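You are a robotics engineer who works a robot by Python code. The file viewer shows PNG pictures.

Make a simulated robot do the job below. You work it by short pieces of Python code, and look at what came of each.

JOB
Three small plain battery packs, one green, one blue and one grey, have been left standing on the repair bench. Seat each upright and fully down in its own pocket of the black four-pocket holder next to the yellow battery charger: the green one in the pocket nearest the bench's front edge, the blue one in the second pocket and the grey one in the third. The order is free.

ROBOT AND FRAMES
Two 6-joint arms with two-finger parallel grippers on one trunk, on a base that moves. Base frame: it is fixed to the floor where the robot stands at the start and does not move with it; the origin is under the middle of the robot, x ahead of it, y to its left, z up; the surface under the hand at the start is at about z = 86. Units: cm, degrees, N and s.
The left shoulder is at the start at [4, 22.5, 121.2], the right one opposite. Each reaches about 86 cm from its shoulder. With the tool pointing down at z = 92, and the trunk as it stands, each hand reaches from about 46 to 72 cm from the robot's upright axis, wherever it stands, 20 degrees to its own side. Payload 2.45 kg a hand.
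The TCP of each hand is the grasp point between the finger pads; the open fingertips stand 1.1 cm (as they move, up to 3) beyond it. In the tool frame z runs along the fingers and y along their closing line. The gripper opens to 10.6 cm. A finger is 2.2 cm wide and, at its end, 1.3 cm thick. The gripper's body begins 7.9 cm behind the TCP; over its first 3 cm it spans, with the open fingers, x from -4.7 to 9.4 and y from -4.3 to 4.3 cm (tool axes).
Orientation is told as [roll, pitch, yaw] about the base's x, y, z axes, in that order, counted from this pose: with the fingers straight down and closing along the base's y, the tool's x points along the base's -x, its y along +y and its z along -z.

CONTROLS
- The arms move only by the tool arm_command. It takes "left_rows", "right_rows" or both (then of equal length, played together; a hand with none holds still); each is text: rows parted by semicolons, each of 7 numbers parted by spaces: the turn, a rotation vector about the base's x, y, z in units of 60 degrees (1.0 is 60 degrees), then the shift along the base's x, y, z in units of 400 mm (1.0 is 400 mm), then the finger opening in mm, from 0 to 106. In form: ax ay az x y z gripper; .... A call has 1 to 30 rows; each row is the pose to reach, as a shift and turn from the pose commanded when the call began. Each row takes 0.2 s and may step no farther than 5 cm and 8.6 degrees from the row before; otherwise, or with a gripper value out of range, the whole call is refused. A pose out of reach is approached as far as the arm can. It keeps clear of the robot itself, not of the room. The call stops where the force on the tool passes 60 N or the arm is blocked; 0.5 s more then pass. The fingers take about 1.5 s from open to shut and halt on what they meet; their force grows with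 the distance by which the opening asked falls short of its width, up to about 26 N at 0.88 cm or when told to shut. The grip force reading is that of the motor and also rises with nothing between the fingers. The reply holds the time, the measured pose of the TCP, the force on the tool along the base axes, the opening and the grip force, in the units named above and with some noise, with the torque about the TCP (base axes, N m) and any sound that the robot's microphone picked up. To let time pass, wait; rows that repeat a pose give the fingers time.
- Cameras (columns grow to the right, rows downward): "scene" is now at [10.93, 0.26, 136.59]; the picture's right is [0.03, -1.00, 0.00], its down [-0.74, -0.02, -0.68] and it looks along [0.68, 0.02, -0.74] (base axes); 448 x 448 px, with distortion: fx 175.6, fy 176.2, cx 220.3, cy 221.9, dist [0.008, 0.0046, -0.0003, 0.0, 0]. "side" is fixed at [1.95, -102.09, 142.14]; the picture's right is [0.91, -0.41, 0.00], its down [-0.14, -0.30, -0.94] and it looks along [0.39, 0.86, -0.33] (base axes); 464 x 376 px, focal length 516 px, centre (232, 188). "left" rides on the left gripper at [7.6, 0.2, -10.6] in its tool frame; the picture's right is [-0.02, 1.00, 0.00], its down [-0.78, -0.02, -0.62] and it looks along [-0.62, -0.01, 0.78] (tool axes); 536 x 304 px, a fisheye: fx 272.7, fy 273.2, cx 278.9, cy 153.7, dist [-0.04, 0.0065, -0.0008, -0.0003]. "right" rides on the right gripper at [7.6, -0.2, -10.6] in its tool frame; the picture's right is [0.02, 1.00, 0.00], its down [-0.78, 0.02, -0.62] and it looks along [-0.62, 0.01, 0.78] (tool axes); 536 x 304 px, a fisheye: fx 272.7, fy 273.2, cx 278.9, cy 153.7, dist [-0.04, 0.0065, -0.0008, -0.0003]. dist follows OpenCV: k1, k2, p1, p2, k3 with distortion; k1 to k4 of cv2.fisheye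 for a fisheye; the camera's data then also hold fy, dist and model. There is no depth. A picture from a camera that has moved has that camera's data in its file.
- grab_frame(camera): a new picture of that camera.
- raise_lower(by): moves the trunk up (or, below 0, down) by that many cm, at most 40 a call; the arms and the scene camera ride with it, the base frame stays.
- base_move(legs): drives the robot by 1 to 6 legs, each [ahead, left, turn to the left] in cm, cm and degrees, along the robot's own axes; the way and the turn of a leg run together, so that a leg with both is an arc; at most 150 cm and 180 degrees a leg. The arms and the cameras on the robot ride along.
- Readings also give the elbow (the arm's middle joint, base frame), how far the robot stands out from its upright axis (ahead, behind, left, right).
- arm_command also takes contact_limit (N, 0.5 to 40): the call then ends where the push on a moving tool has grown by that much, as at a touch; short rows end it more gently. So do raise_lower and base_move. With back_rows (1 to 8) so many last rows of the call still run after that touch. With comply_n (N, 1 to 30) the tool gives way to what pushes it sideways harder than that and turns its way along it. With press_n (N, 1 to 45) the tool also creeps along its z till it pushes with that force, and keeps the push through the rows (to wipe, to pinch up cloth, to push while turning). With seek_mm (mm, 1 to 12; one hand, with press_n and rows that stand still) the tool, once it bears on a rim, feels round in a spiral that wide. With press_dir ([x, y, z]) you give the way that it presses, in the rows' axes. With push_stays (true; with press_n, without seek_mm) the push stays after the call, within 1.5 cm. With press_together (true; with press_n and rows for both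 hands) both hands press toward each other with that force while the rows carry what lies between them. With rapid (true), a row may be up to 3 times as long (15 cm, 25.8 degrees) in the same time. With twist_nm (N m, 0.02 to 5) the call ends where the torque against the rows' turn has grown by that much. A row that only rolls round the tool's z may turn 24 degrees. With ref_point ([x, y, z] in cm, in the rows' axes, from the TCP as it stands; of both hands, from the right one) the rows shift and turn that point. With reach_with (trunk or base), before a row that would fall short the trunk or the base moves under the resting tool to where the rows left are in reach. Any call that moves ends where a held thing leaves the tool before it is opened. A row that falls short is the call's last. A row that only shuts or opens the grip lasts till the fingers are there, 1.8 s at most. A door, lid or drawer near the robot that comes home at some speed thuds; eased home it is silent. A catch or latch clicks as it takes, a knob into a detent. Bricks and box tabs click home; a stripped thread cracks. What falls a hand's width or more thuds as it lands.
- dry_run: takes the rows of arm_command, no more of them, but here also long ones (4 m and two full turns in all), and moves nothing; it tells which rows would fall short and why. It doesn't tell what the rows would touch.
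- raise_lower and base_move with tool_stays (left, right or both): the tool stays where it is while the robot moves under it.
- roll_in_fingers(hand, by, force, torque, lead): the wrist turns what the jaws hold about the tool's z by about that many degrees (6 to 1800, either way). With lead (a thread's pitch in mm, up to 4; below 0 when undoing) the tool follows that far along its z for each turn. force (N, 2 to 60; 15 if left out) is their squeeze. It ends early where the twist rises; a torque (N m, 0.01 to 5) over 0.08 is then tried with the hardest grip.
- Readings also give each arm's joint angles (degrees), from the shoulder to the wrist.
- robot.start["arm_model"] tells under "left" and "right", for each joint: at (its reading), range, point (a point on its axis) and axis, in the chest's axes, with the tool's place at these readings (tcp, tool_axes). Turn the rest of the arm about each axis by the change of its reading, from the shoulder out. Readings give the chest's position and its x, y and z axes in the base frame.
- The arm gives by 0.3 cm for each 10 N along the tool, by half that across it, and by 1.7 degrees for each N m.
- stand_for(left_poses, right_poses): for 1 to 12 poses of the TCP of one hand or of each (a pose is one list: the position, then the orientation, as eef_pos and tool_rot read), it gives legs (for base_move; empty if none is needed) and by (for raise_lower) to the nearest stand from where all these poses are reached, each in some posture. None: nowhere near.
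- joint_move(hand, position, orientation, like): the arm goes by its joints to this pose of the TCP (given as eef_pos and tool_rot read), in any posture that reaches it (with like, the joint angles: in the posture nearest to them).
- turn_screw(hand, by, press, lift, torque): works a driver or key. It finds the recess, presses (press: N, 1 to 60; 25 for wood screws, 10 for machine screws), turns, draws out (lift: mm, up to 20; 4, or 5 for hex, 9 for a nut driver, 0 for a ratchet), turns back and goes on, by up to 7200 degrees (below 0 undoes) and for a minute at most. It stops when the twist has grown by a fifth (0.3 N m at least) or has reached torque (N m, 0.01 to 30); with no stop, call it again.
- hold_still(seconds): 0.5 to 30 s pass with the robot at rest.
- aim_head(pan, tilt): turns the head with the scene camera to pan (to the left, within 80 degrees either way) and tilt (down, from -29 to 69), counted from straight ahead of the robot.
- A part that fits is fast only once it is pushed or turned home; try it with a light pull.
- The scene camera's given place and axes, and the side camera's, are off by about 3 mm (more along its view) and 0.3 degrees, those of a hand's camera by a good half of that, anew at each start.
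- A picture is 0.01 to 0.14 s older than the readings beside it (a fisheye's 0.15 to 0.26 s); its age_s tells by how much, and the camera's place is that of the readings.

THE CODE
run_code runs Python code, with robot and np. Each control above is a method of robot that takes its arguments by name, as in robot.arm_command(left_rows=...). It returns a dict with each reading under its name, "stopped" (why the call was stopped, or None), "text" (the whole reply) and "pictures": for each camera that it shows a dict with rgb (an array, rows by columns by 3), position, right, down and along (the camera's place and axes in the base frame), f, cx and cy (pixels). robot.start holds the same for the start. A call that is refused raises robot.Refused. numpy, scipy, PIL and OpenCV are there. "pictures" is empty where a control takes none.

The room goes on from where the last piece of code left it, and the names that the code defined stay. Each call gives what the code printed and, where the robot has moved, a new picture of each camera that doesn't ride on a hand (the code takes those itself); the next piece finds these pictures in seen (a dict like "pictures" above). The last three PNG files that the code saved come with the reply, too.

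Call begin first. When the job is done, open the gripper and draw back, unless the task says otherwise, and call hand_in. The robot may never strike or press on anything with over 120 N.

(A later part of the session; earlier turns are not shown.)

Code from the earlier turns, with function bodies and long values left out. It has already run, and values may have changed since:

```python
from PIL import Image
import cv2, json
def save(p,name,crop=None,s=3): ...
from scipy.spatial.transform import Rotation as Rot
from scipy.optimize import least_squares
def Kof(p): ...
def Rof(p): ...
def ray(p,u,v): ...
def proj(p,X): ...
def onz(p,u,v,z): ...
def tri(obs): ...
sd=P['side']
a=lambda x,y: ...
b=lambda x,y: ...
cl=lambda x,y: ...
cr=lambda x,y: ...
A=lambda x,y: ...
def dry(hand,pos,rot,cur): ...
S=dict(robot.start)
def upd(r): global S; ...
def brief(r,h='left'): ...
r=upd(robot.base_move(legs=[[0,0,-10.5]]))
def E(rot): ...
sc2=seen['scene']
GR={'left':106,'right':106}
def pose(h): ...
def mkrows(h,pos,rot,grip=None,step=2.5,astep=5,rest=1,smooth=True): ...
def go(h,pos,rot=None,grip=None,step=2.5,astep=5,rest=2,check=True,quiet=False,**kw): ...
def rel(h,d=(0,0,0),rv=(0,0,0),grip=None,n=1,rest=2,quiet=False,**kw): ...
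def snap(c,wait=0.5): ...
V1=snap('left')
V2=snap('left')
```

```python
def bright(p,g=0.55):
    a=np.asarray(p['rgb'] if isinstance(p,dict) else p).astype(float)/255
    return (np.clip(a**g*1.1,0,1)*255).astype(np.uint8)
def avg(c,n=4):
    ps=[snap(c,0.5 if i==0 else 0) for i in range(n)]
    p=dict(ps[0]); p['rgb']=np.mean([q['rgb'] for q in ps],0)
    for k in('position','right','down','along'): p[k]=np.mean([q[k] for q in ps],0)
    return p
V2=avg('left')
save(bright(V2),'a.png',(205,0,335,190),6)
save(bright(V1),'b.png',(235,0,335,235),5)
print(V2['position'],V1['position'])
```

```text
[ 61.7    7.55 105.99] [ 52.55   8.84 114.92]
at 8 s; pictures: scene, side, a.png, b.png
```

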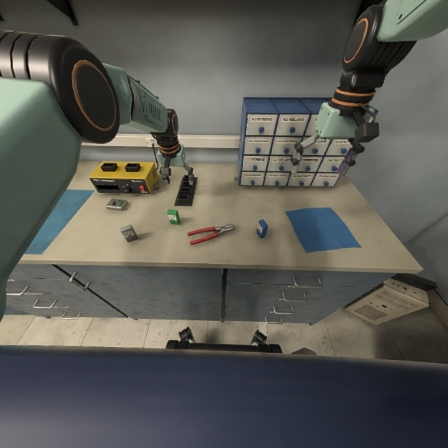

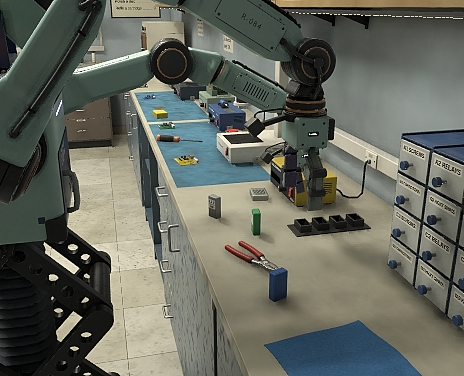

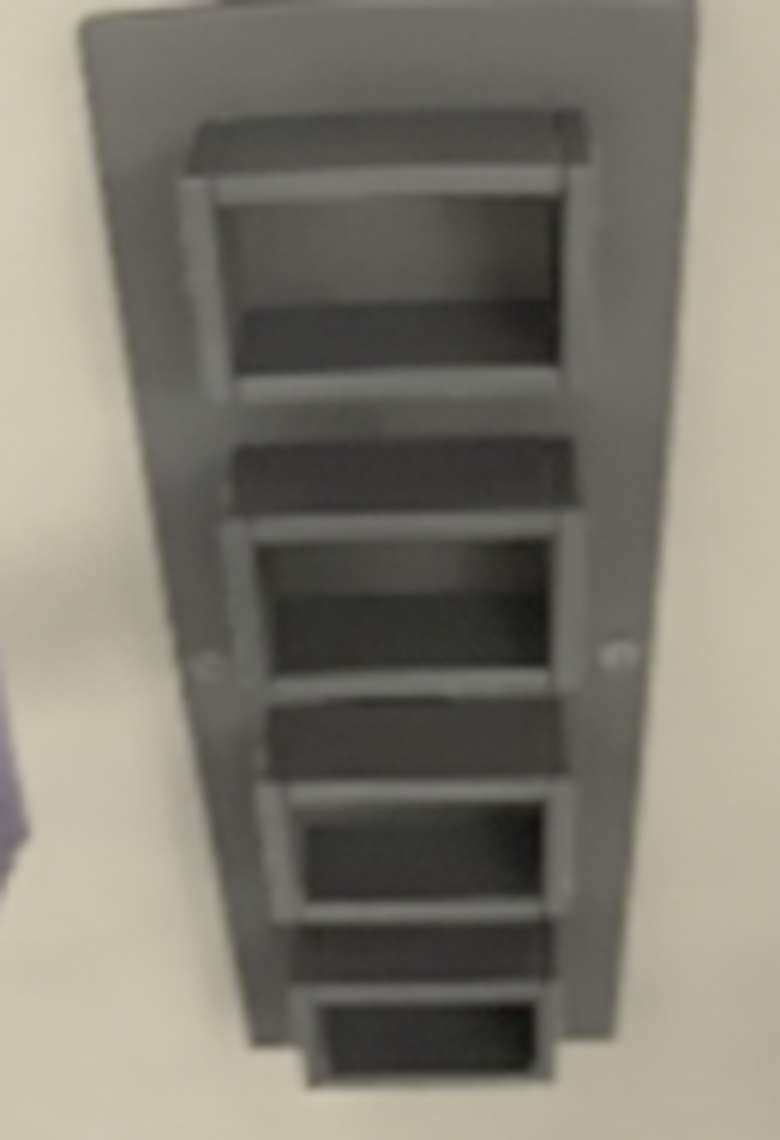

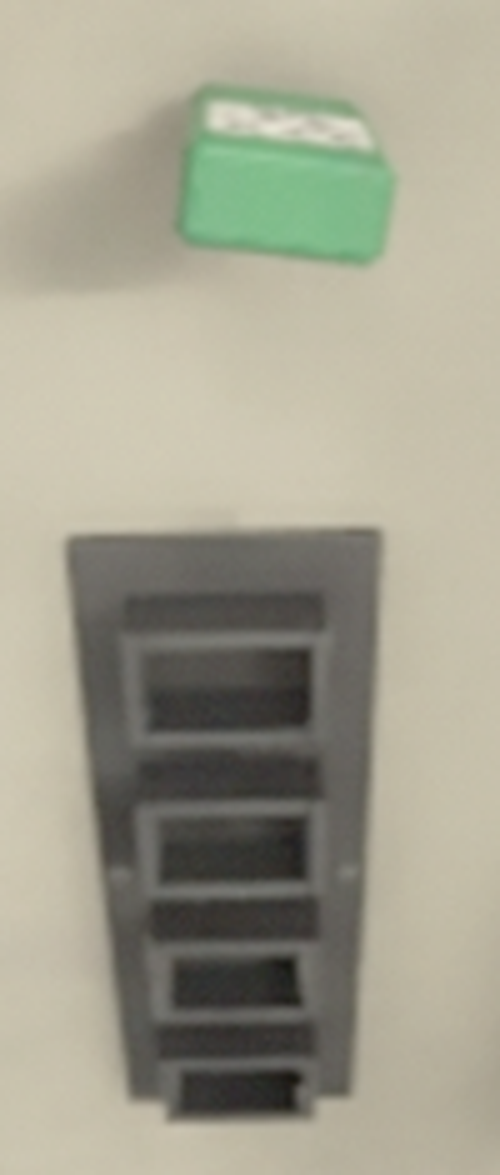

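```python
def px(x,y,x0,y0,s): return np.array([x0+x/s-.5,y0+y/s-.5])
o2=[[(217,203),(562,191),(562,367),(236,379)],[(254,543),(554,532),(552,668),(271,678)],[(294,803),(546,795),(544,900),(303,906)],[(315,1005),(538,998),(535,1073),(323,1078)]]
o1=[[(141,648),(314,644),(311,730),(148,735)],[(157,816),(309,812),(307,882),(161,886)],[(169,958),(303,955),(302,1008),(172,1011)],[(178,1072),(303,1070),(300,1110),(182,1113)]]
def UV(yaw): a=np.radians(yaw); return np.array([np.cos(a),np.sin(a),0]),np.array([-np.sin(a),np.cos(a),0])
Z=np.array([0,0,1.])
def rect(c,yaw,d,w):
    u,v=UV(yaw); return np.array([c-u*d/2-v*w/2,c-u*d/2+v*w/2,c+u*d/2+v*w/2,c+u*d/2-v*w/2])
def pc(q,i): return np.array(q[:3])+UV(q[3])[0]*q[4]*i
def res(q,ws):
    o=[]
    for i in range(4):
        C=rect(pc(q,i),q[3],q[5],q[6])
        o+=list((proj(V2,C)-[px(*t,205,0,6) for t in o2[i]]).ravel())
        o+=list((proj(V1,C)-[px(*t,235,0,5) for t in o1[i]]).ravel())
        o+=list(ws*(proj(sd,pc(q,i))[0]-px(*[(612,357),(700,348),(787,339),(873,331)][i],180,150,5)))
    return np.array(o)
for ws in (0,1):
    f=least_squares(res,[70.6,5.5,88.5,-10,5,2.2,3.8],args=(ws,)); print(f.x,np.std(f.fun))
H=f.x
print([pc(H,i) for i in range(4)])
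print('floor', [ (z,onz(V2,*px(400,306,205,0,6),z)) for z in (86.2,86.5,86.8)], pc(H,0)+UV(H[3])[0]*H[5]/2)
g=[onz(V1,*px(*t,235,0,5),92.4) for t in [(188,140),(398,160),(385,268),(175,243)]]
g=np.array(g);print(g,g.mean(0),np.linalg.norm(g[1]-g[0]),np.linalg.norm(g[2]-g[1]),np.degrees(np.arctan2(*( (g[1]-g[0]+g[2]-g[3])[[0,1]]*[-1,1]))))
```

```text
[ 70.31   5.32  89.08 -10.19   4.9    2.35   3.83] 0.52264894862308
[ 70.51   5.27  88.71 -10.19   5.     2.39   3.9 ] 0.542604136633621
[array([70.51,  5.27, 88.71]), array([75.43,  4.39, 88.71]), array([80.35,  3.51, 88.71]), array([85.27,  2.62, 88.71])]
floor [(86.2, array([72.12,  4.97, 86.2 ])), (86.5, array([71.96,  5.01, 86.5 ])), (86.8, array([71.81,  5.05, 86.8 ]))] [71.69  5.06 88.71]
[[57.02  7.33 92.4 ]
 [58.01 10.67 92.4 ]
 [59.9  10.14 92.4 ]
 [58.77  6.73 92.4 ]] [58.43  8.72 92.4 ] 3.4857257038640794 1.9670326553870816 -17.392982582417808
at 8 s; pictures: none, as the robot has not moved
```

```python
AM=robot.start['arm_model']
T0=np.diag([-1.,1,-1])
def fk(h,q):
    m=AM[h]; R=np.eye(3); t=np.zeros(3); el=None
    for i in range(7):
        if i==3: el=R@np.array(m['point'][3])+t
        ax=np.array(m['axis'][i]); 
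        if not ax.any(): continue
        Ri=Rot.from_rotvec(ax/np.linalg.norm(ax)*np.radians(q[i]-m['at'][i])).as_matrix(); p=np.array(m['point'][i])
        t=R@(p-Ri@p)+t; R=R@Ri
    return R@np.array(m['tcp'])+t, R@np.array(m['tool_axes']).T, el
def ik(h,pos,rot,q0,chest=None,head=-10.6):
    chest=np.array(S['chest position']) if chest is None else np.array(chest)
    C=E([0,0,head]).as_matrix(); p=C.T@(np.array(pos)-chest); R=C.T@E(rot).as_matrix()@T0
    idx=[0,1,3,4,5,6]
    def f(x):
        q=np.zeros(7);q[idx]=x;a,b_,_=fk(h,q);return np.r_[a-p,20*Rot.from_matrix(b_@R.T).as_rotvec()]
    rg=np.array(AM[h]['range'])[idx]
    s=least_squares(f,np.clip(np.array(q0,float)[idx],rg[:,0]+.1,rg[:,1]-.1),bounds=(rg[:,0],rg[:,1]));q=np.zeros(7);q[idx]=s.x
    return q,round(float(np.linalg.norm(s.fun)),2)
q0=robot.start['left_joint angles']
print(S['left_joint angles'],ik('left',S['left_eef_pos'],S['left_tool_rot'],q0))
for adv in (0,2.5):
  for dz in (0,-10):
    ch=np.array([adv*.983,-adv*.184,121.3+dz]); print('adv',adv,'dz',dz)
    for n,pos,rot in [('grey',[52.85,23.3,92],[0,-32,15]),('grey up',[52.85,23.3,102],[0,-32,15]),('p3',[80,3.5,92],[0,-32,-10.2]),('p3up',[80,3.5,99],[0,-32,-10.2]),('green',[58.4,8.7,92],[0,-15,-17]),('p1',[70.5,5.3,92],[0,-15,-10.2]),('p2',[75.4,4.4,92],[0,-22,-10.2]),('blue*',[62,-3,92],[0,-22,-20])]:
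        print('  ',n,*ik('left',pos,rot,q0,ch))
```

```text
[112.0, -4.3, 0.0, 50.4, 0.5, -49.7, 4.2] (array([111.72,  -4.23,   0.  ,  49.73,   0.31, -50.1 ,   4.36]), 0.0)
adv 0 dz 0
   grey [ 133.47   17.19    0.    123.88 -143.82  -29.27  152.15] 0.0
   grey up [ 151.96   19.14    0.    127.49 -113.16  -24.96  119.93] 0.0
   p3 [ 93.64  -4.11   0.    27.44  -3.83 -34.33   7.12] 0.0
   p3up [103.96  -4.24   0.    35.55  -2.56 -36.5    6.43] 0.0
   green [127.26  -4.66   0.    96.65  12.58 -15.87 -13.99] 0.0
   p1 [109.22  -4.74   0.    55.37   0.39 -38.84   4.81] 0.0
   p2 [101.78  -4.31   0.    41.19  -1.46 -38.63   5.75] 0.0
   blue* [121.82 -18.88   0.    83.02  23.44 -16.72 -12.57] 0.0
adv 0 dz -10
   grey [ 151.96   19.14    0.    127.49 -113.16  -24.96  119.93] 0.0
   grey up [167.45  17.73   0.   124.97 -72.89 -27.31  79.91] 0.0
   p3 [107.17  -4.26   0.    36.48  -2.08 -38.76   6.08] 0.0
   p3up [112.36  -4.21   0.    34.05  -1.27 -46.36   5.37] 0.0
   green [140.45  -4.81   0.    98.5    9.77 -27.16 -10.97] 0.0
   p1 [120.19  -4.84   0.    57.95   1.58 -47.21   3.98] 0.0
   p2 [113.2   -4.42   0.    45.5   -0.08 -45.71   4.84] 0.0
   blue* [134.58 -19.56   0.    85.44  24.2  -27.19 -12.22] 0.0
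adv 2.5 dz 0
   grey [ 134.74   19.95    0.    128.81 -146.65  -33.45  153.14] 0.0
   grey up [ 154.64   22.61    0.    132.59 -117.35  -28.75  122.33] 0.0
   p3 [102.72  -4.51   0.    46.68  -4.15 -24.17   8.39] 0.0
   p3up [111.59  -4.66   0.    51.32  -2.22 -28.34   6.87] 0.0
   green [129.73  -5.22   0.   102.89  18.28 -12.31 -19.32] 0.0
   p1 [114.01  -5.2    0.    65.81   1.3  -33.18   4.44] 0.0
   p2 [108.19  -4.72   0.    54.93  -0.89 -31.29   5.84] 0.0
   blue* [125.03 -20.97   0.    89.93  35.71 -13.8  -23.05] 0.0
adv 2.5 dz -10
   grey [ 154.64   22.61    0.    132.59 -117.35  -28.75  122.33] 0.0
   grey up [170.    18.96   0.   129.18 -77.06 -28.92  84.13] 0.53
   p3 [114.75  -4.68   0.    51.93  -1.56 -30.87   6.32] 0.0
   p3up [120.65  -4.63   0.    50.37  -0.52 -38.3    5.37] 0.0
   green [143.61  -5.41   0.   104.75  12.35 -24.2  -13.23] 0.0
   p1 [125.24  -5.32   0.    68.04   2.59 -42.15   3.46] 0.0
   p2 [119.48  -4.85   0.    58.17   0.76 -39.3    4.59] 0.0
   blue* [138.39 -21.8    0.    92.28  31.98 -24.91 -18.34] 0.0
at 8 s; pictures: none, as the robot has not moved
```

```python
go('left',[62,14,113],[0,0,-5])
r=upd(robot.raise_lower(by=-10)); brief(r); brief(r,'right'); print(r['chest position'],r['stands out'])
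go('left',[54,23.6,101],[0,0,12])
G1=avg('left',3)
print(S['left_joint angles'])
save(G1,'a.png',None,2.5)
```

```text
t 11.3 stop None | pos [61.89, 14.08, 112.87] rot [-0.2, -0.4, -5.0] F [-0.7, 0.1, -1.0] T [0.01, 0.0, -0.02] gap 7.98 grip 0.0
t 13.2 stop None | pos [61.8, 14.22, 103.26] rot [-0.3, -0.4, -5.0] F [0.5, 0.0, -0.5] T [0.0, -0.04, -0.01] gap 7.98 grip 0.0
t 13.2 stop None | pos [46.11, -31.51, 102.92] rot [0.0, -0.2, -10.4] F [0.7, 0.4, -0.7] T [-0.04, -0.01, -0.03] gap 10.58 grip 0.1
[-0.05, 0.15, 111.35] [63.0, 33.0, 38.9, 38.9]
t 15.1 stop None | pos [54.07, 23.54, 100.84] rot [0.0, 0.0, 11.7] F [-0.2, -0.1, 0.6] T [0.03, -0.01, -0.01] gap 7.98 grip 0.0
[152.6, 19.0, 0.0, 95.7, -20.1, -57.3, 24.5]
at 16 s; pictures: scene, side, a.png
```

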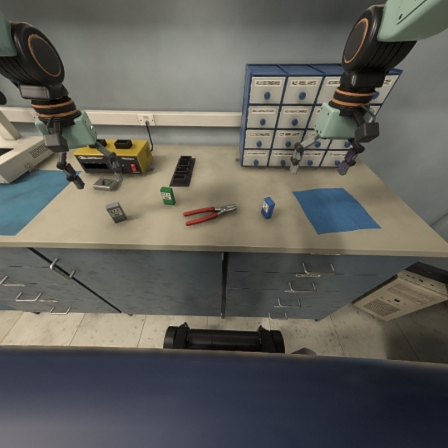

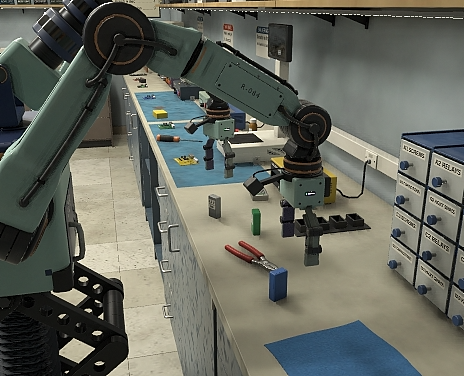

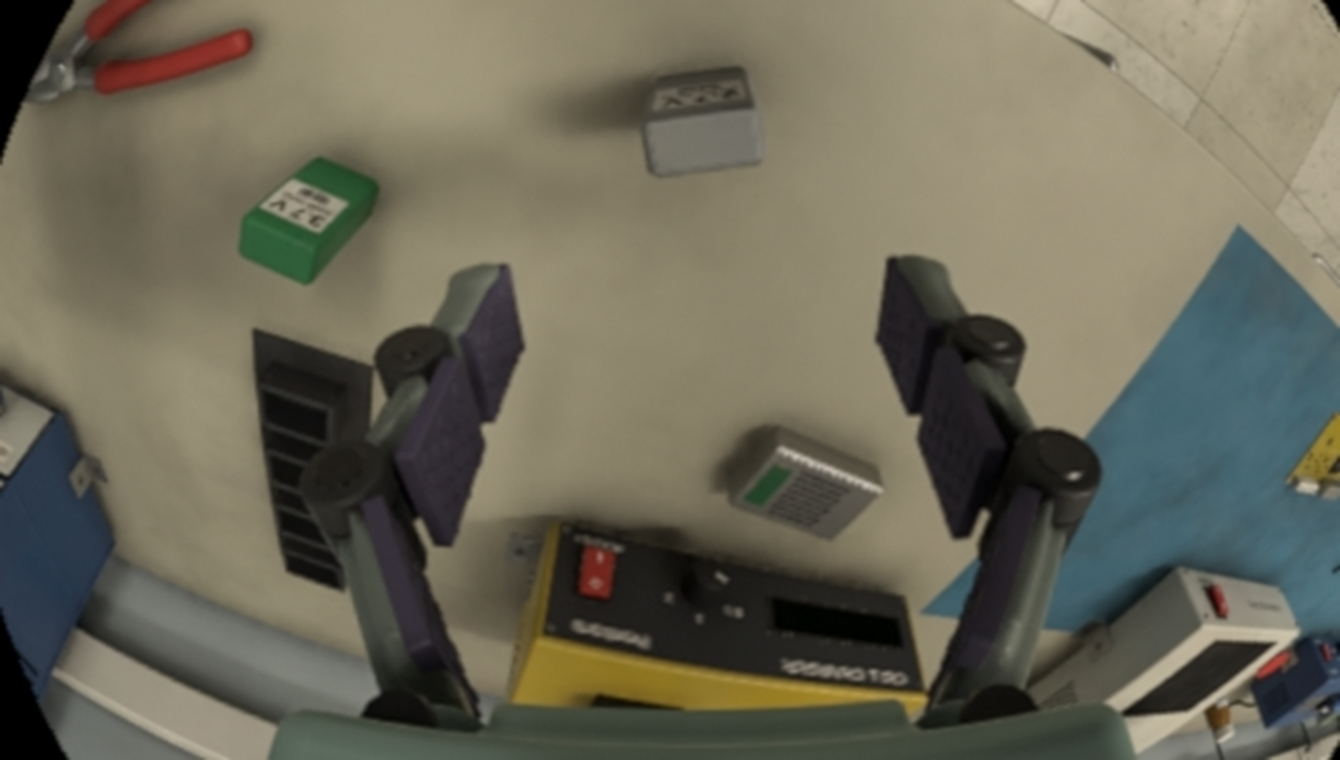

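```python
save(bright(G1,.8),'a.png',(240,10,325,85),10)
save(bright(G1,.8),'b.png',(85,50,170,125),10)
```

```text
at 16 s; pictures: a.png, b.png
```

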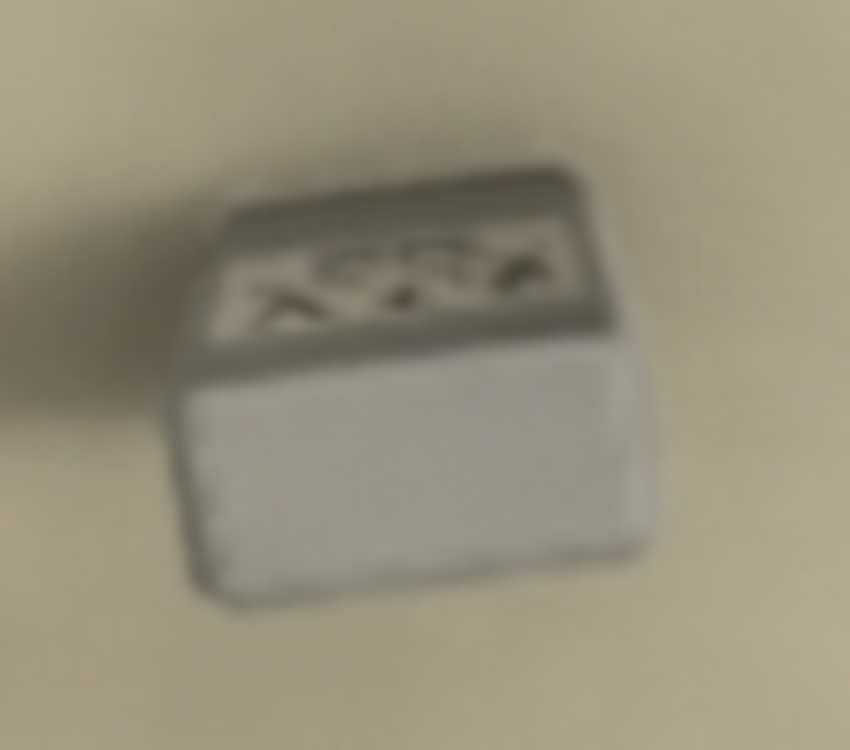

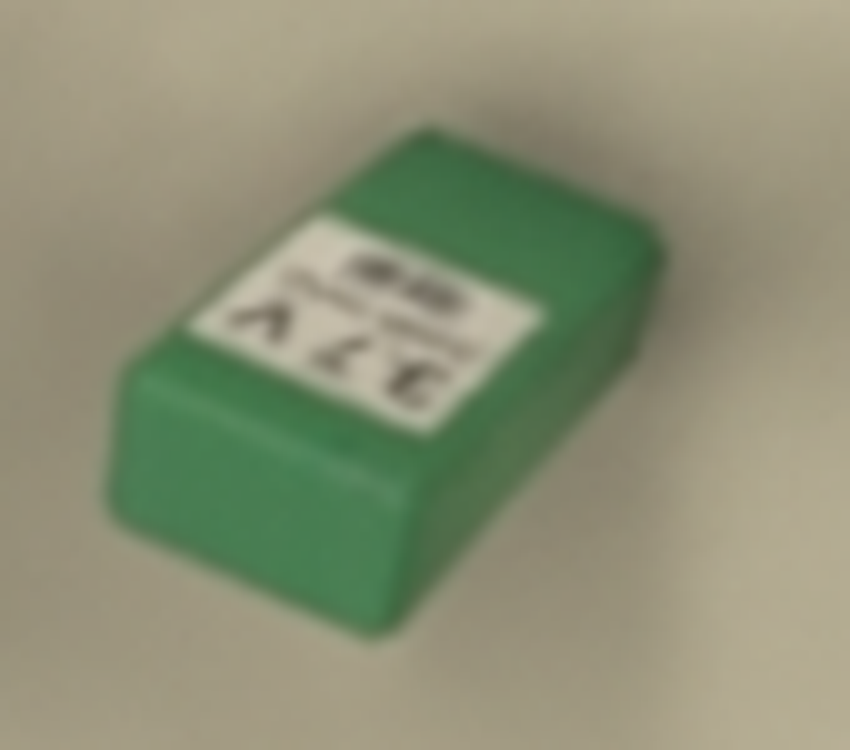

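```python
def box(c,yaw,d,w,h):  # c = top centre ; 0-3 top, 4-7 bottom
    t=rect(np.array(c,float),yaw,d,w); return np.vstack([t,t-Z*h])
og=[(V1,i,px(*t,235,0,5)) for i,t in zip([0,1,2,3,4,5],[(188,140),(398,160),(385,268),(175,243),(200,80),(352,98)])]
og+=[(G1,i,px(*t,85,50,10)) for i,t in zip([0,1,2,3,4,5,6],[(125,368),(418,490),(388,650),(100,515),(425,115),(675,232),(640,355)])]
f=least_squares(lambda q:np.concatenate([proj(p,box(q[:3],*q[3:])[i])[0]-uv for p,i,uv in og]),[58.4,8.7,92.4,-17,1.9,3.5,6.2]); print(f.x,np.std(f.fun)); GREEN=f.x
oy=[(G1,i,px(*t,240,10,10)) for i,t in zip([0,1,2,3,4,5],[(160,390),(645,328),(668,555),(200,615),(222,210),(578,158)])]
f=least_squares(lambda q:np.concatenate([proj(p,box([q[0],q[1],GREEN[2]],*q[2:],GREEN[6])[i])[0]-uv for p,i,uv in oy]),[52.8,23.3,17,1.9,3.5]); print(f.x,np.std(f.fun)); GREY=f.x
```

```text
[ 58.49   8.7   92.05 -17.84   1.85   3.47   6.31] 0.6681750389398794
[52.77 23.6  18.67  1.84  3.52] 0.36456462767644127
at 16 s; pictures: none, as the robot has not moved
```

```python
rel('left',grip=35,n=1,rest=4)
F1=snap('left')
save(bright(F1,.7),'a.png',(180,60,380,260),5)
rel('left',grip=62,n=1,rest=3)
```

```text
t 17.4 stop None | pos [54.09, 23.5, 100.84] rot [0.0, 0.0, 12.4] F [-0.5, 0.0, 0.0] T [0.0, -0.02, -0.02] gap 3.54 grip 0.1
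t 19.3 stop None | pos [54.1, 23.5, 100.84] rot [0.0, 0.0, 12.4] F [0.0, -0.3, -0.6] T [0.01, 0.0, 0.0] gap 6.23 grip 0.0
at 19 s; pictures: scene, side, a.png
```

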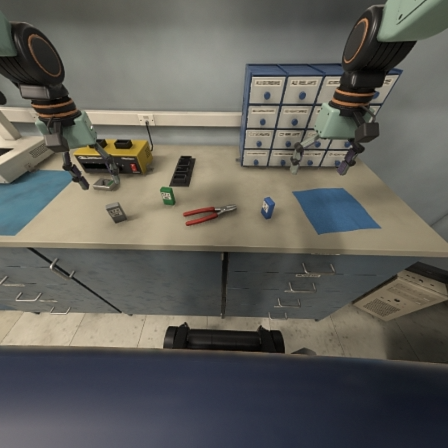

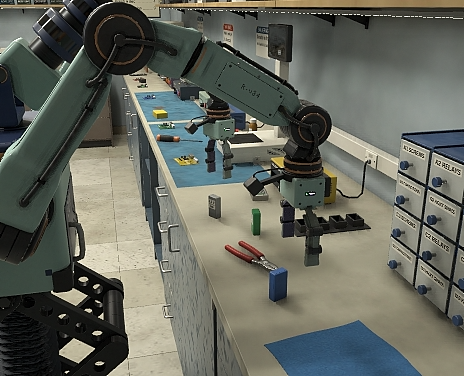

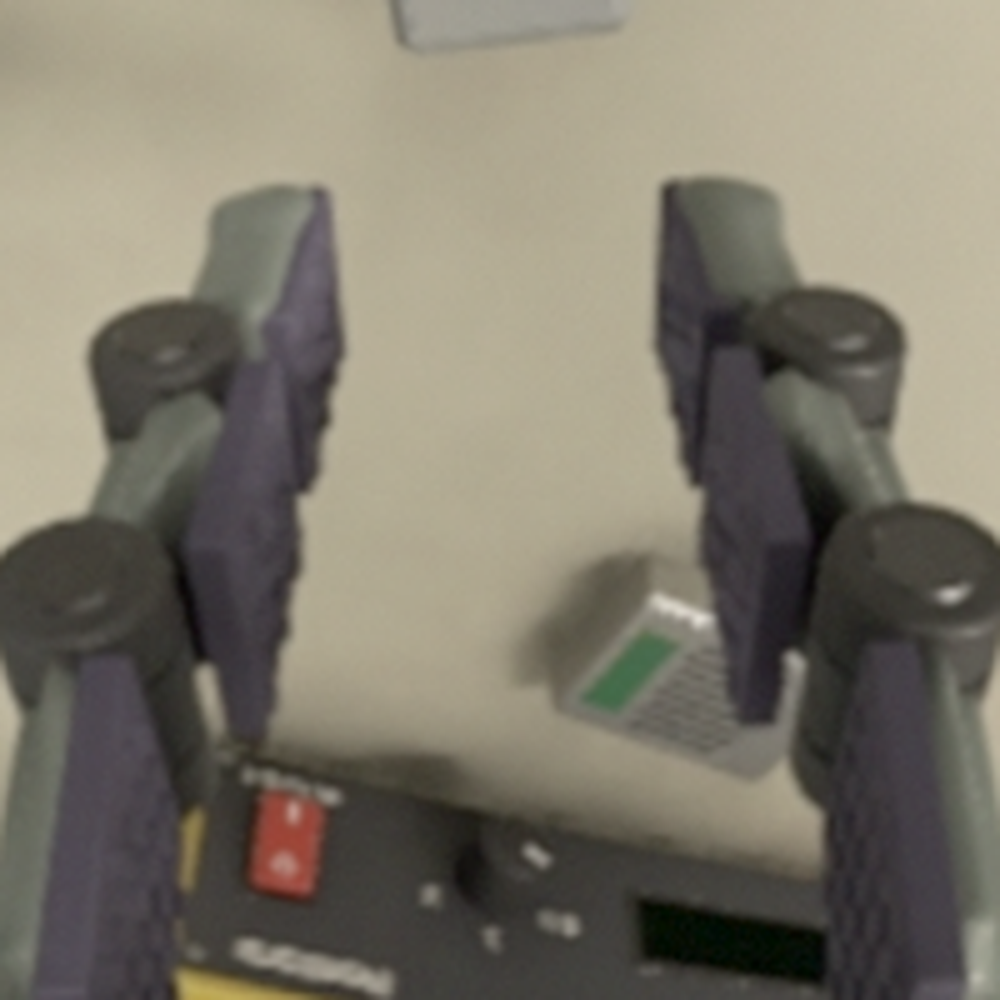

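```python
def totool(p,X): return (E(p['rot']).as_matrix()@T0).T@(np.array(X)-p['tcp'])
def padpt(p,uv,xt):
    R=(E(p['rot']).as_matrix()@T0); o=R.T@(p['position']-p['tcp']); d=R.T@ray(p,*uv); return o+d*(xt-o[0])/d[0]
print('35mm')
for t,x in [((328,188),1.1),((662,185),1.1),((347,350),-1.1),((657,345),-1.1),((290,318),1.1),((703,312),1.1),((310,490),-1.1),((692,485),-1.1)]:
    print(t,padpt(F1,px(*t,180,60,5),x))
print('80mm')
for t,x in [((510,265),1.1),((888,258),1.1),((525,347),-1.1),((877,342),-1.1)]:
    print(t,padpt(G1,px(*t,0,0,2.5),x))
def jpath(h,pos,rot,qseed=None,n=28,show=True):
    qa=np.array(S[h+'_joint angles'],float)
    qa,_=ik(h,S[h+'_eef_pos'],S[h+'_tool_rot'],qa)
    qb,e=ik(h,pos,rot,qa if qseed is None else qseed)
    C=E([0,0,-10.6]).as_matrix(); ch=np.array(S['chest position']); out=[]
    for t in np.linspace(0,1,n+1)[1:]:
        t=t*t*(3-2*t)*.5+t*.5
        q=qa+(qb-qa)*t; p,R,_=fk(h,q); out.append((C@p+ch,Rot.from_matrix(C@R@T0.T),q))
    if show:
        print('end',qb,e)
        for p,R,q in out[2::4]: print(p,R.as_euler('xyz',degrees=True),q)
    return out
def cpath(h,pos,rot,n=8):
    p0,r0=pose(h); rv=(E(rot)*r0.inv()).as_rotvec(); q=np.array(S[h+'_joint angles'],float)
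    for t in np.linspace(0,1,n+1)[1:]:
        q,e=ik(h,p0+(np.array(pos)-p0)*t,(Rot.from_rotvec(rv*t)*r0).as_euler('xyz',degrees=True),q); print(round(t,2),q,e)
cpath('left',[51.9,23.2,97],[0,-32,18.7])
```

```text
35mm
(328, 188) [ 1.1  -1.71  2.27]
(662, 185) [1.1  1.85 2.17]
(347, 350) [-1.1  -1.71  2.44]
(657, 345) [-1.1   1.91  2.42]
(290, 318) [ 1.1  -1.78 -0.37]
(703, 312) [ 1.1   1.96 -0.41]
(310, 490) [-1.1  -1.86 -0.14]
(692, 485) [-1.1   2.02 -0.17]
80mm
(510, 265) [ 1.1  -3.78  1.62]
(888, 258) [1.1  4.09 1.66]
(525, 347) [-1.1  -3.84  1.76]
(877, 342) [-1.1   4.15  1.75]
0.12 [154.46  19.12   0.   100.21 -23.78 -51.45  29.4 ] 0.0
0.25 [156.33  19.2    0.   104.77 -28.36 -45.95  34.56] 0.0
0.38 [157.92  19.18   0.   109.15 -34.05 -40.69  40.9 ] 0.0
0.5 [159.18  19.02   0.   113.37 -41.22 -35.81  48.85] 0.0
0.62 [160.1   18.67   0.   117.41 -50.39 -31.5   58.92] 0.0
0.75 [160.64  18.09   0.   121.26 -62.04 -28.04  71.66] 0.0
0.88 [160.76  17.22   0.   124.9  -76.27 -25.83  87.21] 0.0
1.0 [160.42  15.99   0.   128.31 -92.16 -25.28 104.72] 0.0
at 19 s; pictures: none, as the robot has not moved
```

```python
go('left',[52.3,23.35,97],[0,-32,18.7],astep=2.5)
print(S['left_joint angles'])
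G2=avg('left',3); brief(S)
def overlay(p,sets,name,crop=None,s=4,g=.7):
    im=Image.fromarray(bright(p,g)); crop=crop or (0,0,im.width,im.height)
    im=np.array(im.crop(crop).resize((int((crop[2]-crop[0])*s),int((crop[3]-crop[1])*s)),Image.LANCZOS))
    for X,col in sets:
        uv=(proj(p,X)+.5-np.array(crop[:2]))*s
        ed=[(0,1),(1,2),(2,3),(3,0)]+([(4,5),(5,6),(6,7),(7,4),(0,4),(1,5),(2,6),(3,7)] if len(X)==8 else [])
        for i,j in ed: cv2.line(im,tuple(np.round(uv[i]).astype(int).tolist()),tuple(np.round(uv[j]).astype(int).tolist()),col,1,cv2.LINE_AA)
    Image.fromarray(im).save(name)
overlay(G2,[(box([52.77,23.6,92.05],18.67,1.85,3.5,6.3),(255,0,0))],'a.png',(180,0,380,200),5)
```

```text
t 23.0 stop None | pos [52.36, 23.4, 97.0] rot [0.0, -32.0, 18.5] F [-0.7, -0.8, -0.2] T [-0.02, 0.0, 0.02] gap 6.23 grip 0.0
[160.3, 16.4, 0.0, 127.5, -90.9, -25.3, 102.8]
t 23.5 stop None | pos [52.37, 23.4, 97.0] rot [0.0, -31.9, 18.5] F [0.0, 0.0, 0.9] T [-0.02, -0.01, 0.02] gap 6.23 grip 0.0
at 24 s; pictures: scene, side, a.png
```

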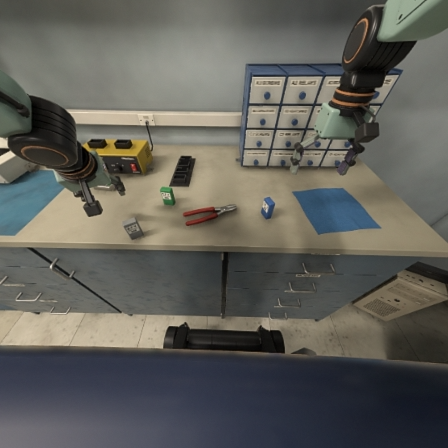

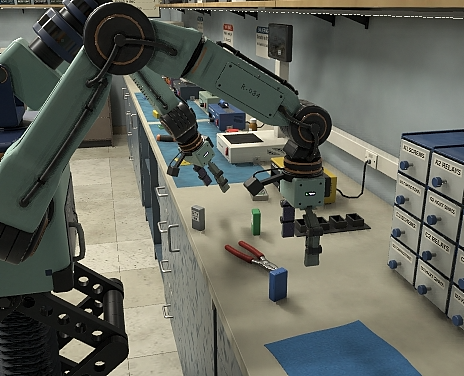

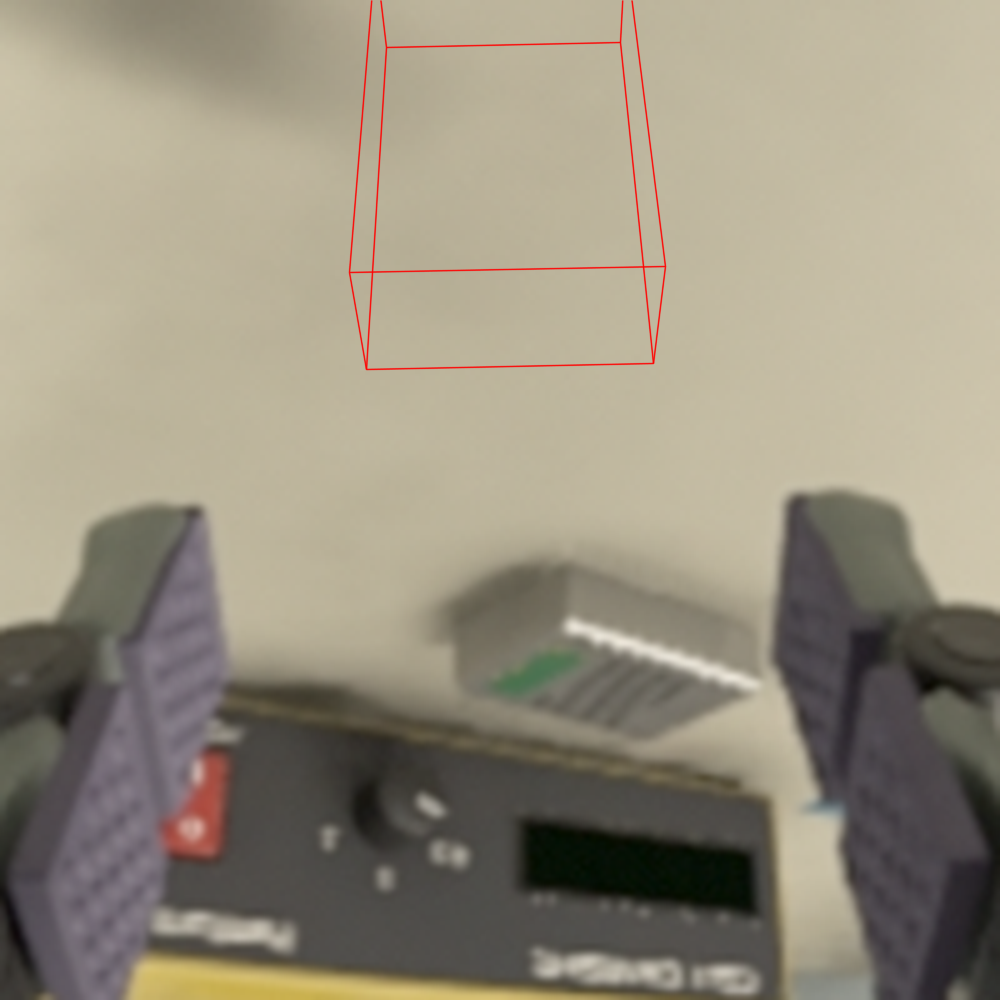

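```python
print(S['text'])
r=upd(robot.hold_still(seconds=2)); 
sc3=snap('scene',0); sd3=snap('side',0)
save(sc3,'a.png',(70,140,300,260),5)
save(sd3,'b.png',(150,130,380,310),5)
save(snap('left',0),'c.png',None,2)
```

```text
time: 23.5
left_eef_pos: [52.37, 23.4, 97.0]
left_tool_rot: [0.0, -31.9, 18.5]
left_force: [0.0, 0.0, 0.9]
left_mean force: [-0.11, -0.09, 0.02]
left_ft_torque: [-0.02, -0.01, 0.02]
left_finger_gap: 6.23
left_grip_force: 0.0
left_joint angles: [160.3, 16.4, 0.0, 127.5, -90.8, -25.3, 102.6]
left_elbow: [23.03, 27.85, 139.46]
right_eef_pos: [46.04, -31.65, 102.68]
right_tool_rot: [0.0, -0.1, -10.4]
right_force: [-0.3, -0.4, 0.2]
right_mean force: [-0.24, 0.18, -0.32]
right_ft_torque: [-0.03, -0.02, 0.01]
right_finger_gap: 10.58
right_grip_force: 0.0
right_joint angles: [150.4, 0.1, 0.0, 91.5, -0.1, -58.8, 0.1]
right_elbow: [17.89, -26.13, 137.7]
trunk travel left (down, up): [-22.5, 28.0]
robot x, y, heading: [-0.06, -0.01, -10.7]
stands out: [55.9, 33.0, 38.9, 38.9]
chest position: [-0.07, 0.01, 111.41]
chest axes: [[0.983, -0.1834, -0.0001], [0.1834, 0.983, 0.0], [0.0001, 0.0, 1.0]]
head pan, tilt: [1.8, 47.5]
at 26 s; pictures: scene, side, a.png, b.png, c.png
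```

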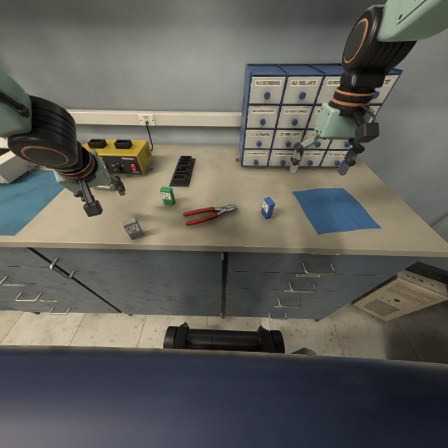

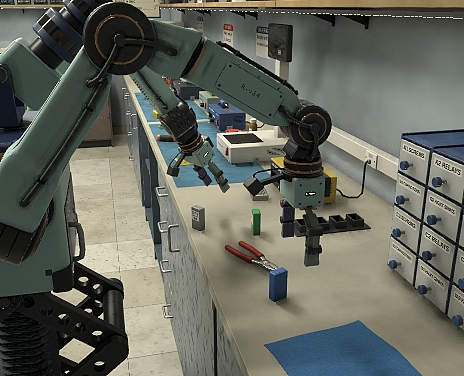

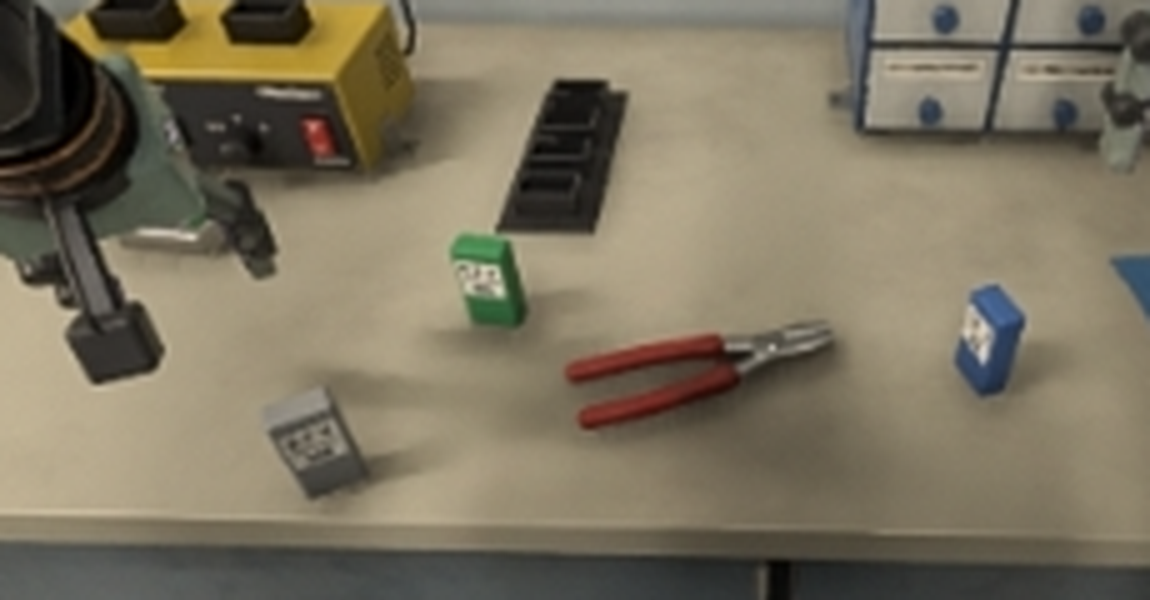

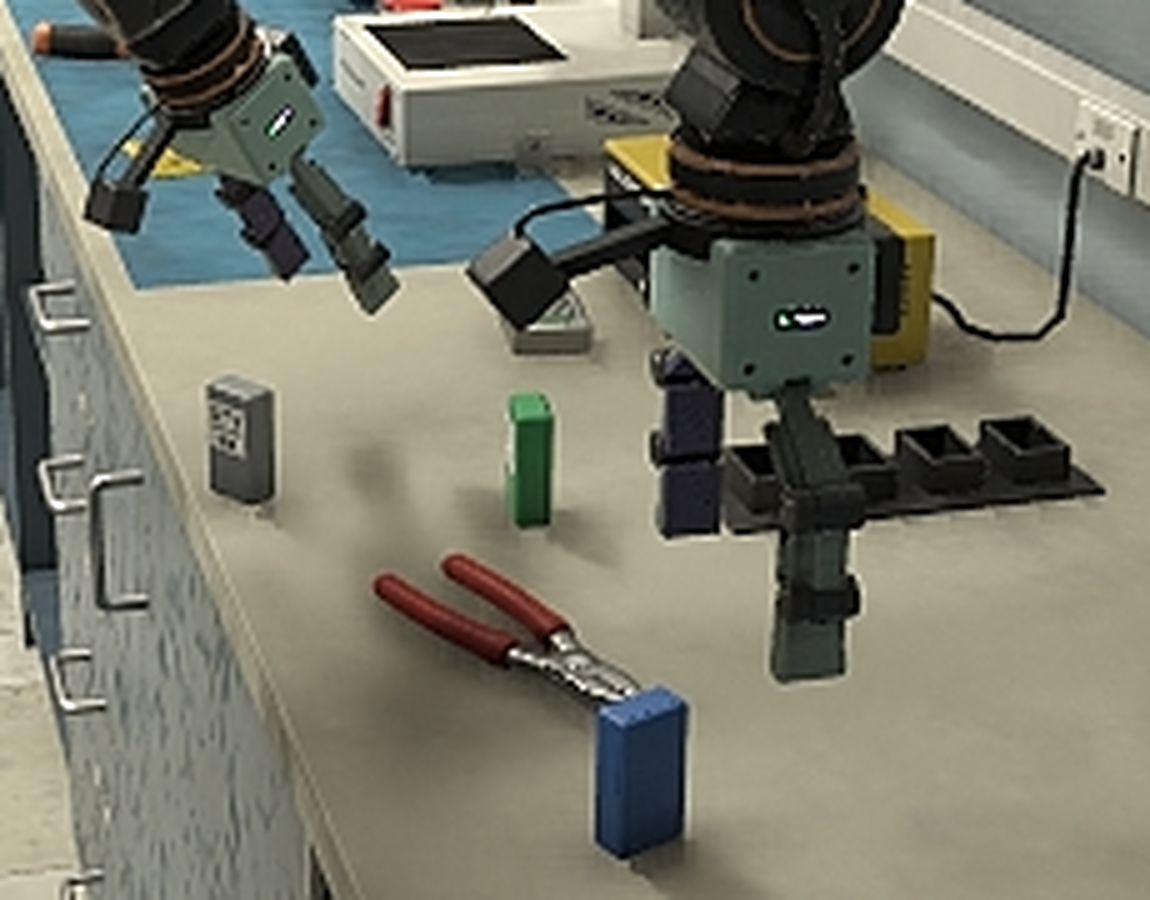

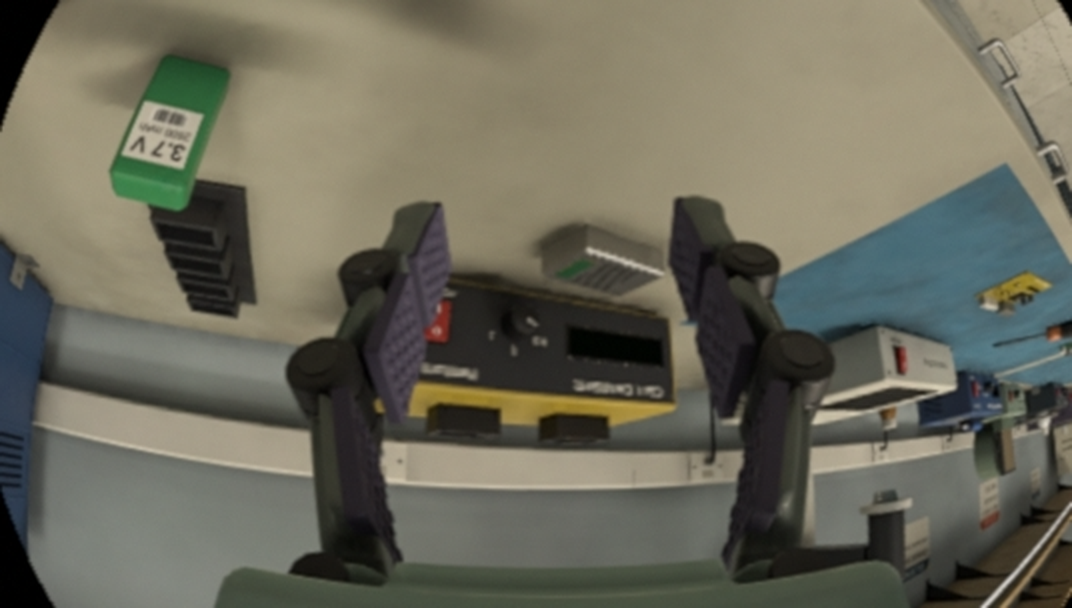

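```python
X,e=tri([(sc3,*px(297,404,70,140,5)),(sd3,*px(239,386,150,130,5))]);print(X,e)
print('green',tri([(sc3,*px(480,244,70,140,5)),(sd3,*px(530,402,150,130,5))]))
print('blue',tri([(sc3,*px(996,304,70,140,5)),(sd3,*px(642,704,150,130,5))]))
a_=onz(sc3,*px(307,498,70,140,5),86.1);b_=onz(sc3,*px(368,474,70,140,5),86.1);print(a_,b_,np.degrees(np.arctan2(-(a_-b_)[0],(a_-b_)[1])))
q=S['left_joint angles']
for z in (91.7,97,102):
  for p in (-32,-20,0):
    print(z,p,*ik('left',[X[0]-.5,X[1]-.2,z],[0,p,20],q), dry('left',[X[0]-.5,X[1]-.2,z],[0,p,20],S)[:200])
```

```text
[45.7  17.33 92.5 ] [array([0.2, 0.8]), array([ 0.5, -0.7])]
green (array([58.35,  8.53, 92.65]), [array([0.1, 0.4]), array([ 0.2, -0.4])])
blue (array([ 48.03, -22.01,  92.48]), [array([0.1, 0.3]), array([ 0.3, -0.4])])
[44.85 19.01 86.1 ] [46.12 15.81 86.1 ] 21.76352949269702
91.7 -32 [ 156.24  -14.14    0.    138.07 -133.88   -8.64  172.  ] 0.89 left hand would fall short: row 1 (row 1: joint 6 at its end (1 is at the shoulder); short by 1.3 cm and 0.0 degrees; the last pose is in reach with the trunk moved by 10.0 cm; with reach_with the rob
91.7 -20 [156.14  -4.9    0.   133.08 -46.05  -8.8   78.02] 0.0 every row is in reach
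91.7 0 [151.6    7.72   0.   119.34 -12.65 -32.67  37.61] 0.0 every row is in reach
97 -32 [166.86 -17.54   0.   139.23 -62.7   -2.55 100.81] 0.0 left hand would fall short: row 1 (row 1: the arm would meet the robot's body; short by 0.4 cm and 0.0 degrees; the last pose is in reach with the trunk moved by 15.0 cm; with reach_with the robot loo
97 -20 [165.27  -4.73   0.   131.93 -20.57 -17.35  51.3 ] 0.0 every row is in reach
97 0 [158.89   7.45   0.   117.91 -10.56 -41.3   35.87] 0.0 every row is in reach
102 -32 [170.   -14.15   0.   133.42 -22.86 -12.94  57.89] 2.39 left hand would fall short: row 1 (row 1: joint 1 at its end (1 is at the shoulder); short by 3.6 cm and 0.0 degrees; the last pose is in reach with the trunk moved by 20.0 cm; with reach_with the rob
102 -20 [170.    -4.37   0.   126.93 -13.66 -28.27  43.35] 1.12 left hand would fall short: row 1 (row 1: joint 1 at its end (1 is at the shoulder); short by 2.6 cm and 3.0 degrees; the last pose is in reach with the trunk moved by 5.0 cm; with reach_with the robo
102 0 [164.69   6.95   0.   115.09  -8.78 -49.82  34.45] 0.0 every row is in reach
at 26 s; pictures: scene, side
```

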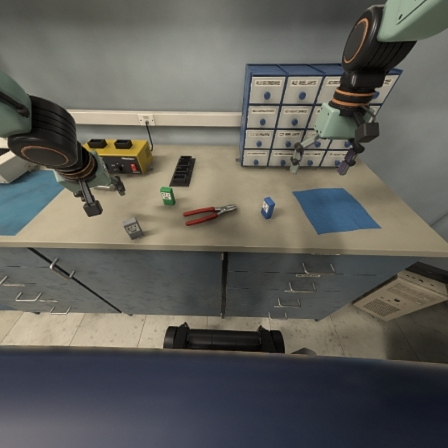

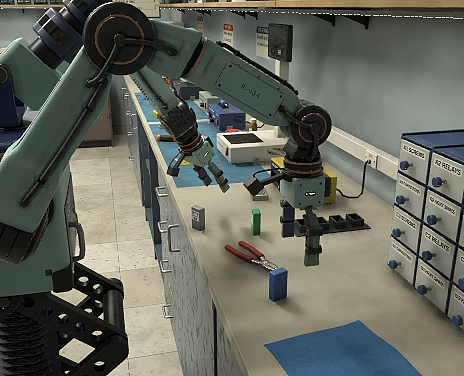

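```python
rel('left',d=(0,0,2.5),n=3)
r=upd(robot.base_move(legs=[[-6.2,-7.4,0]])); brief(r); print(r['robot x, y, heading'],r['chest position'])
G2=avg('left',3)
overlay(G2,[(box([45.7,17.4,92.1],20,1.85,3.5,6.3),(255,0,0))],'a.png',(180,0,380,200),5)
```

```text
t 26.9 stop None | pos [52.27, 23.26, 99.5] rot [0.0, -31.9, 18.5] F [0.1, -0.7, -0.1] T [-0.01, -0.05, -0.01] gap 6.23 grip 0.1
t 29.3 stop None | pos [45.0, 17.34, 99.52] rot [-0.3, -31.7, 18.5] F [0.0, 0.0, -0.3] T [-0.04, 0.02, 0.01] gap 6.23 grip 0.0
[-7.2, -6.37, -10.6] [-7.24, -6.0, 111.33]
at 30 s; pictures: scene, side, a.png
```

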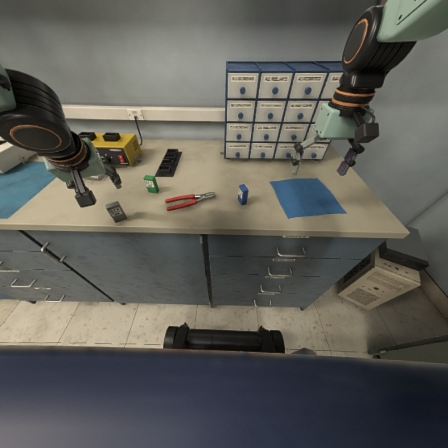

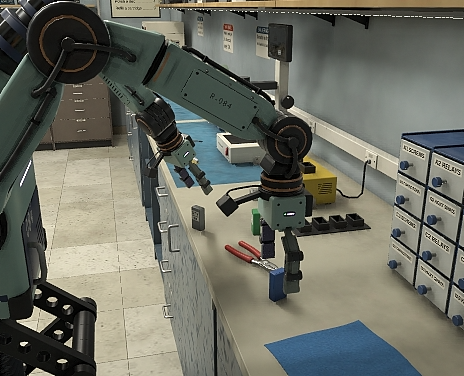

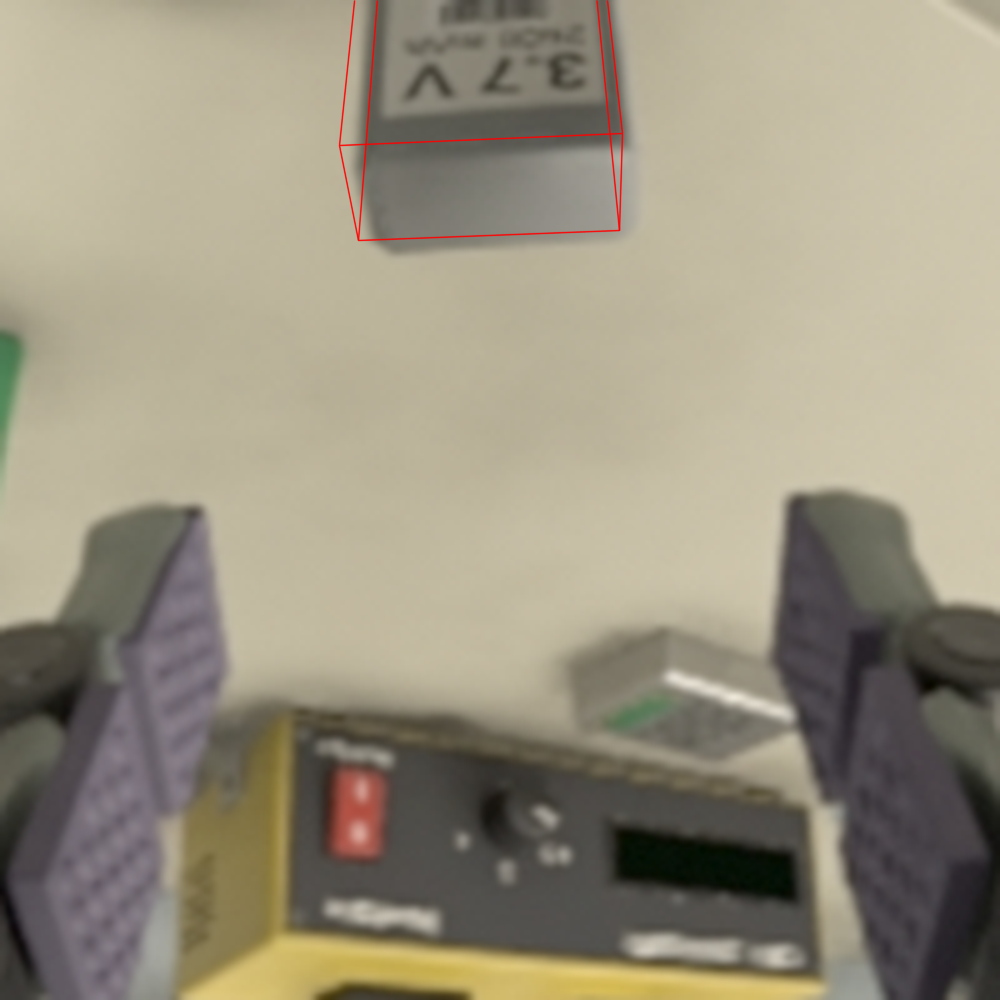

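```python
go('left',[45.15,17.35,95.3],[0,-32,19.5],step=1.2,contact_limit=4)
G3=avg('left',3); brief(S)
overlay(G3,[(box([45.7,17.6,92.2],19.5,1.85,3.5,6.2),(255,0,0))],'a.png',(180,0,380,200),5)
save(snap('side',0),'b.png',(160,150,260,250),8)
```

```text
t 32.1 stop None | pos [44.99, 17.2, 95.18] rot [-0.1, -31.8, 19.5] F [1.3, 0.3, -0.1] T [-0.01, 0.02, 0.02] gap 6.23 grip 0.1
t 32.7 stop None | pos [45.0, 17.2, 95.22] rot [0.0, -31.8, 19.6] F [-0.2, 0.6, 0.5] T [0.0, 0.03, 0.02] gap 6.23 grip 0.0
at 33 s; pictures: scene, side, a.png, b.png
```

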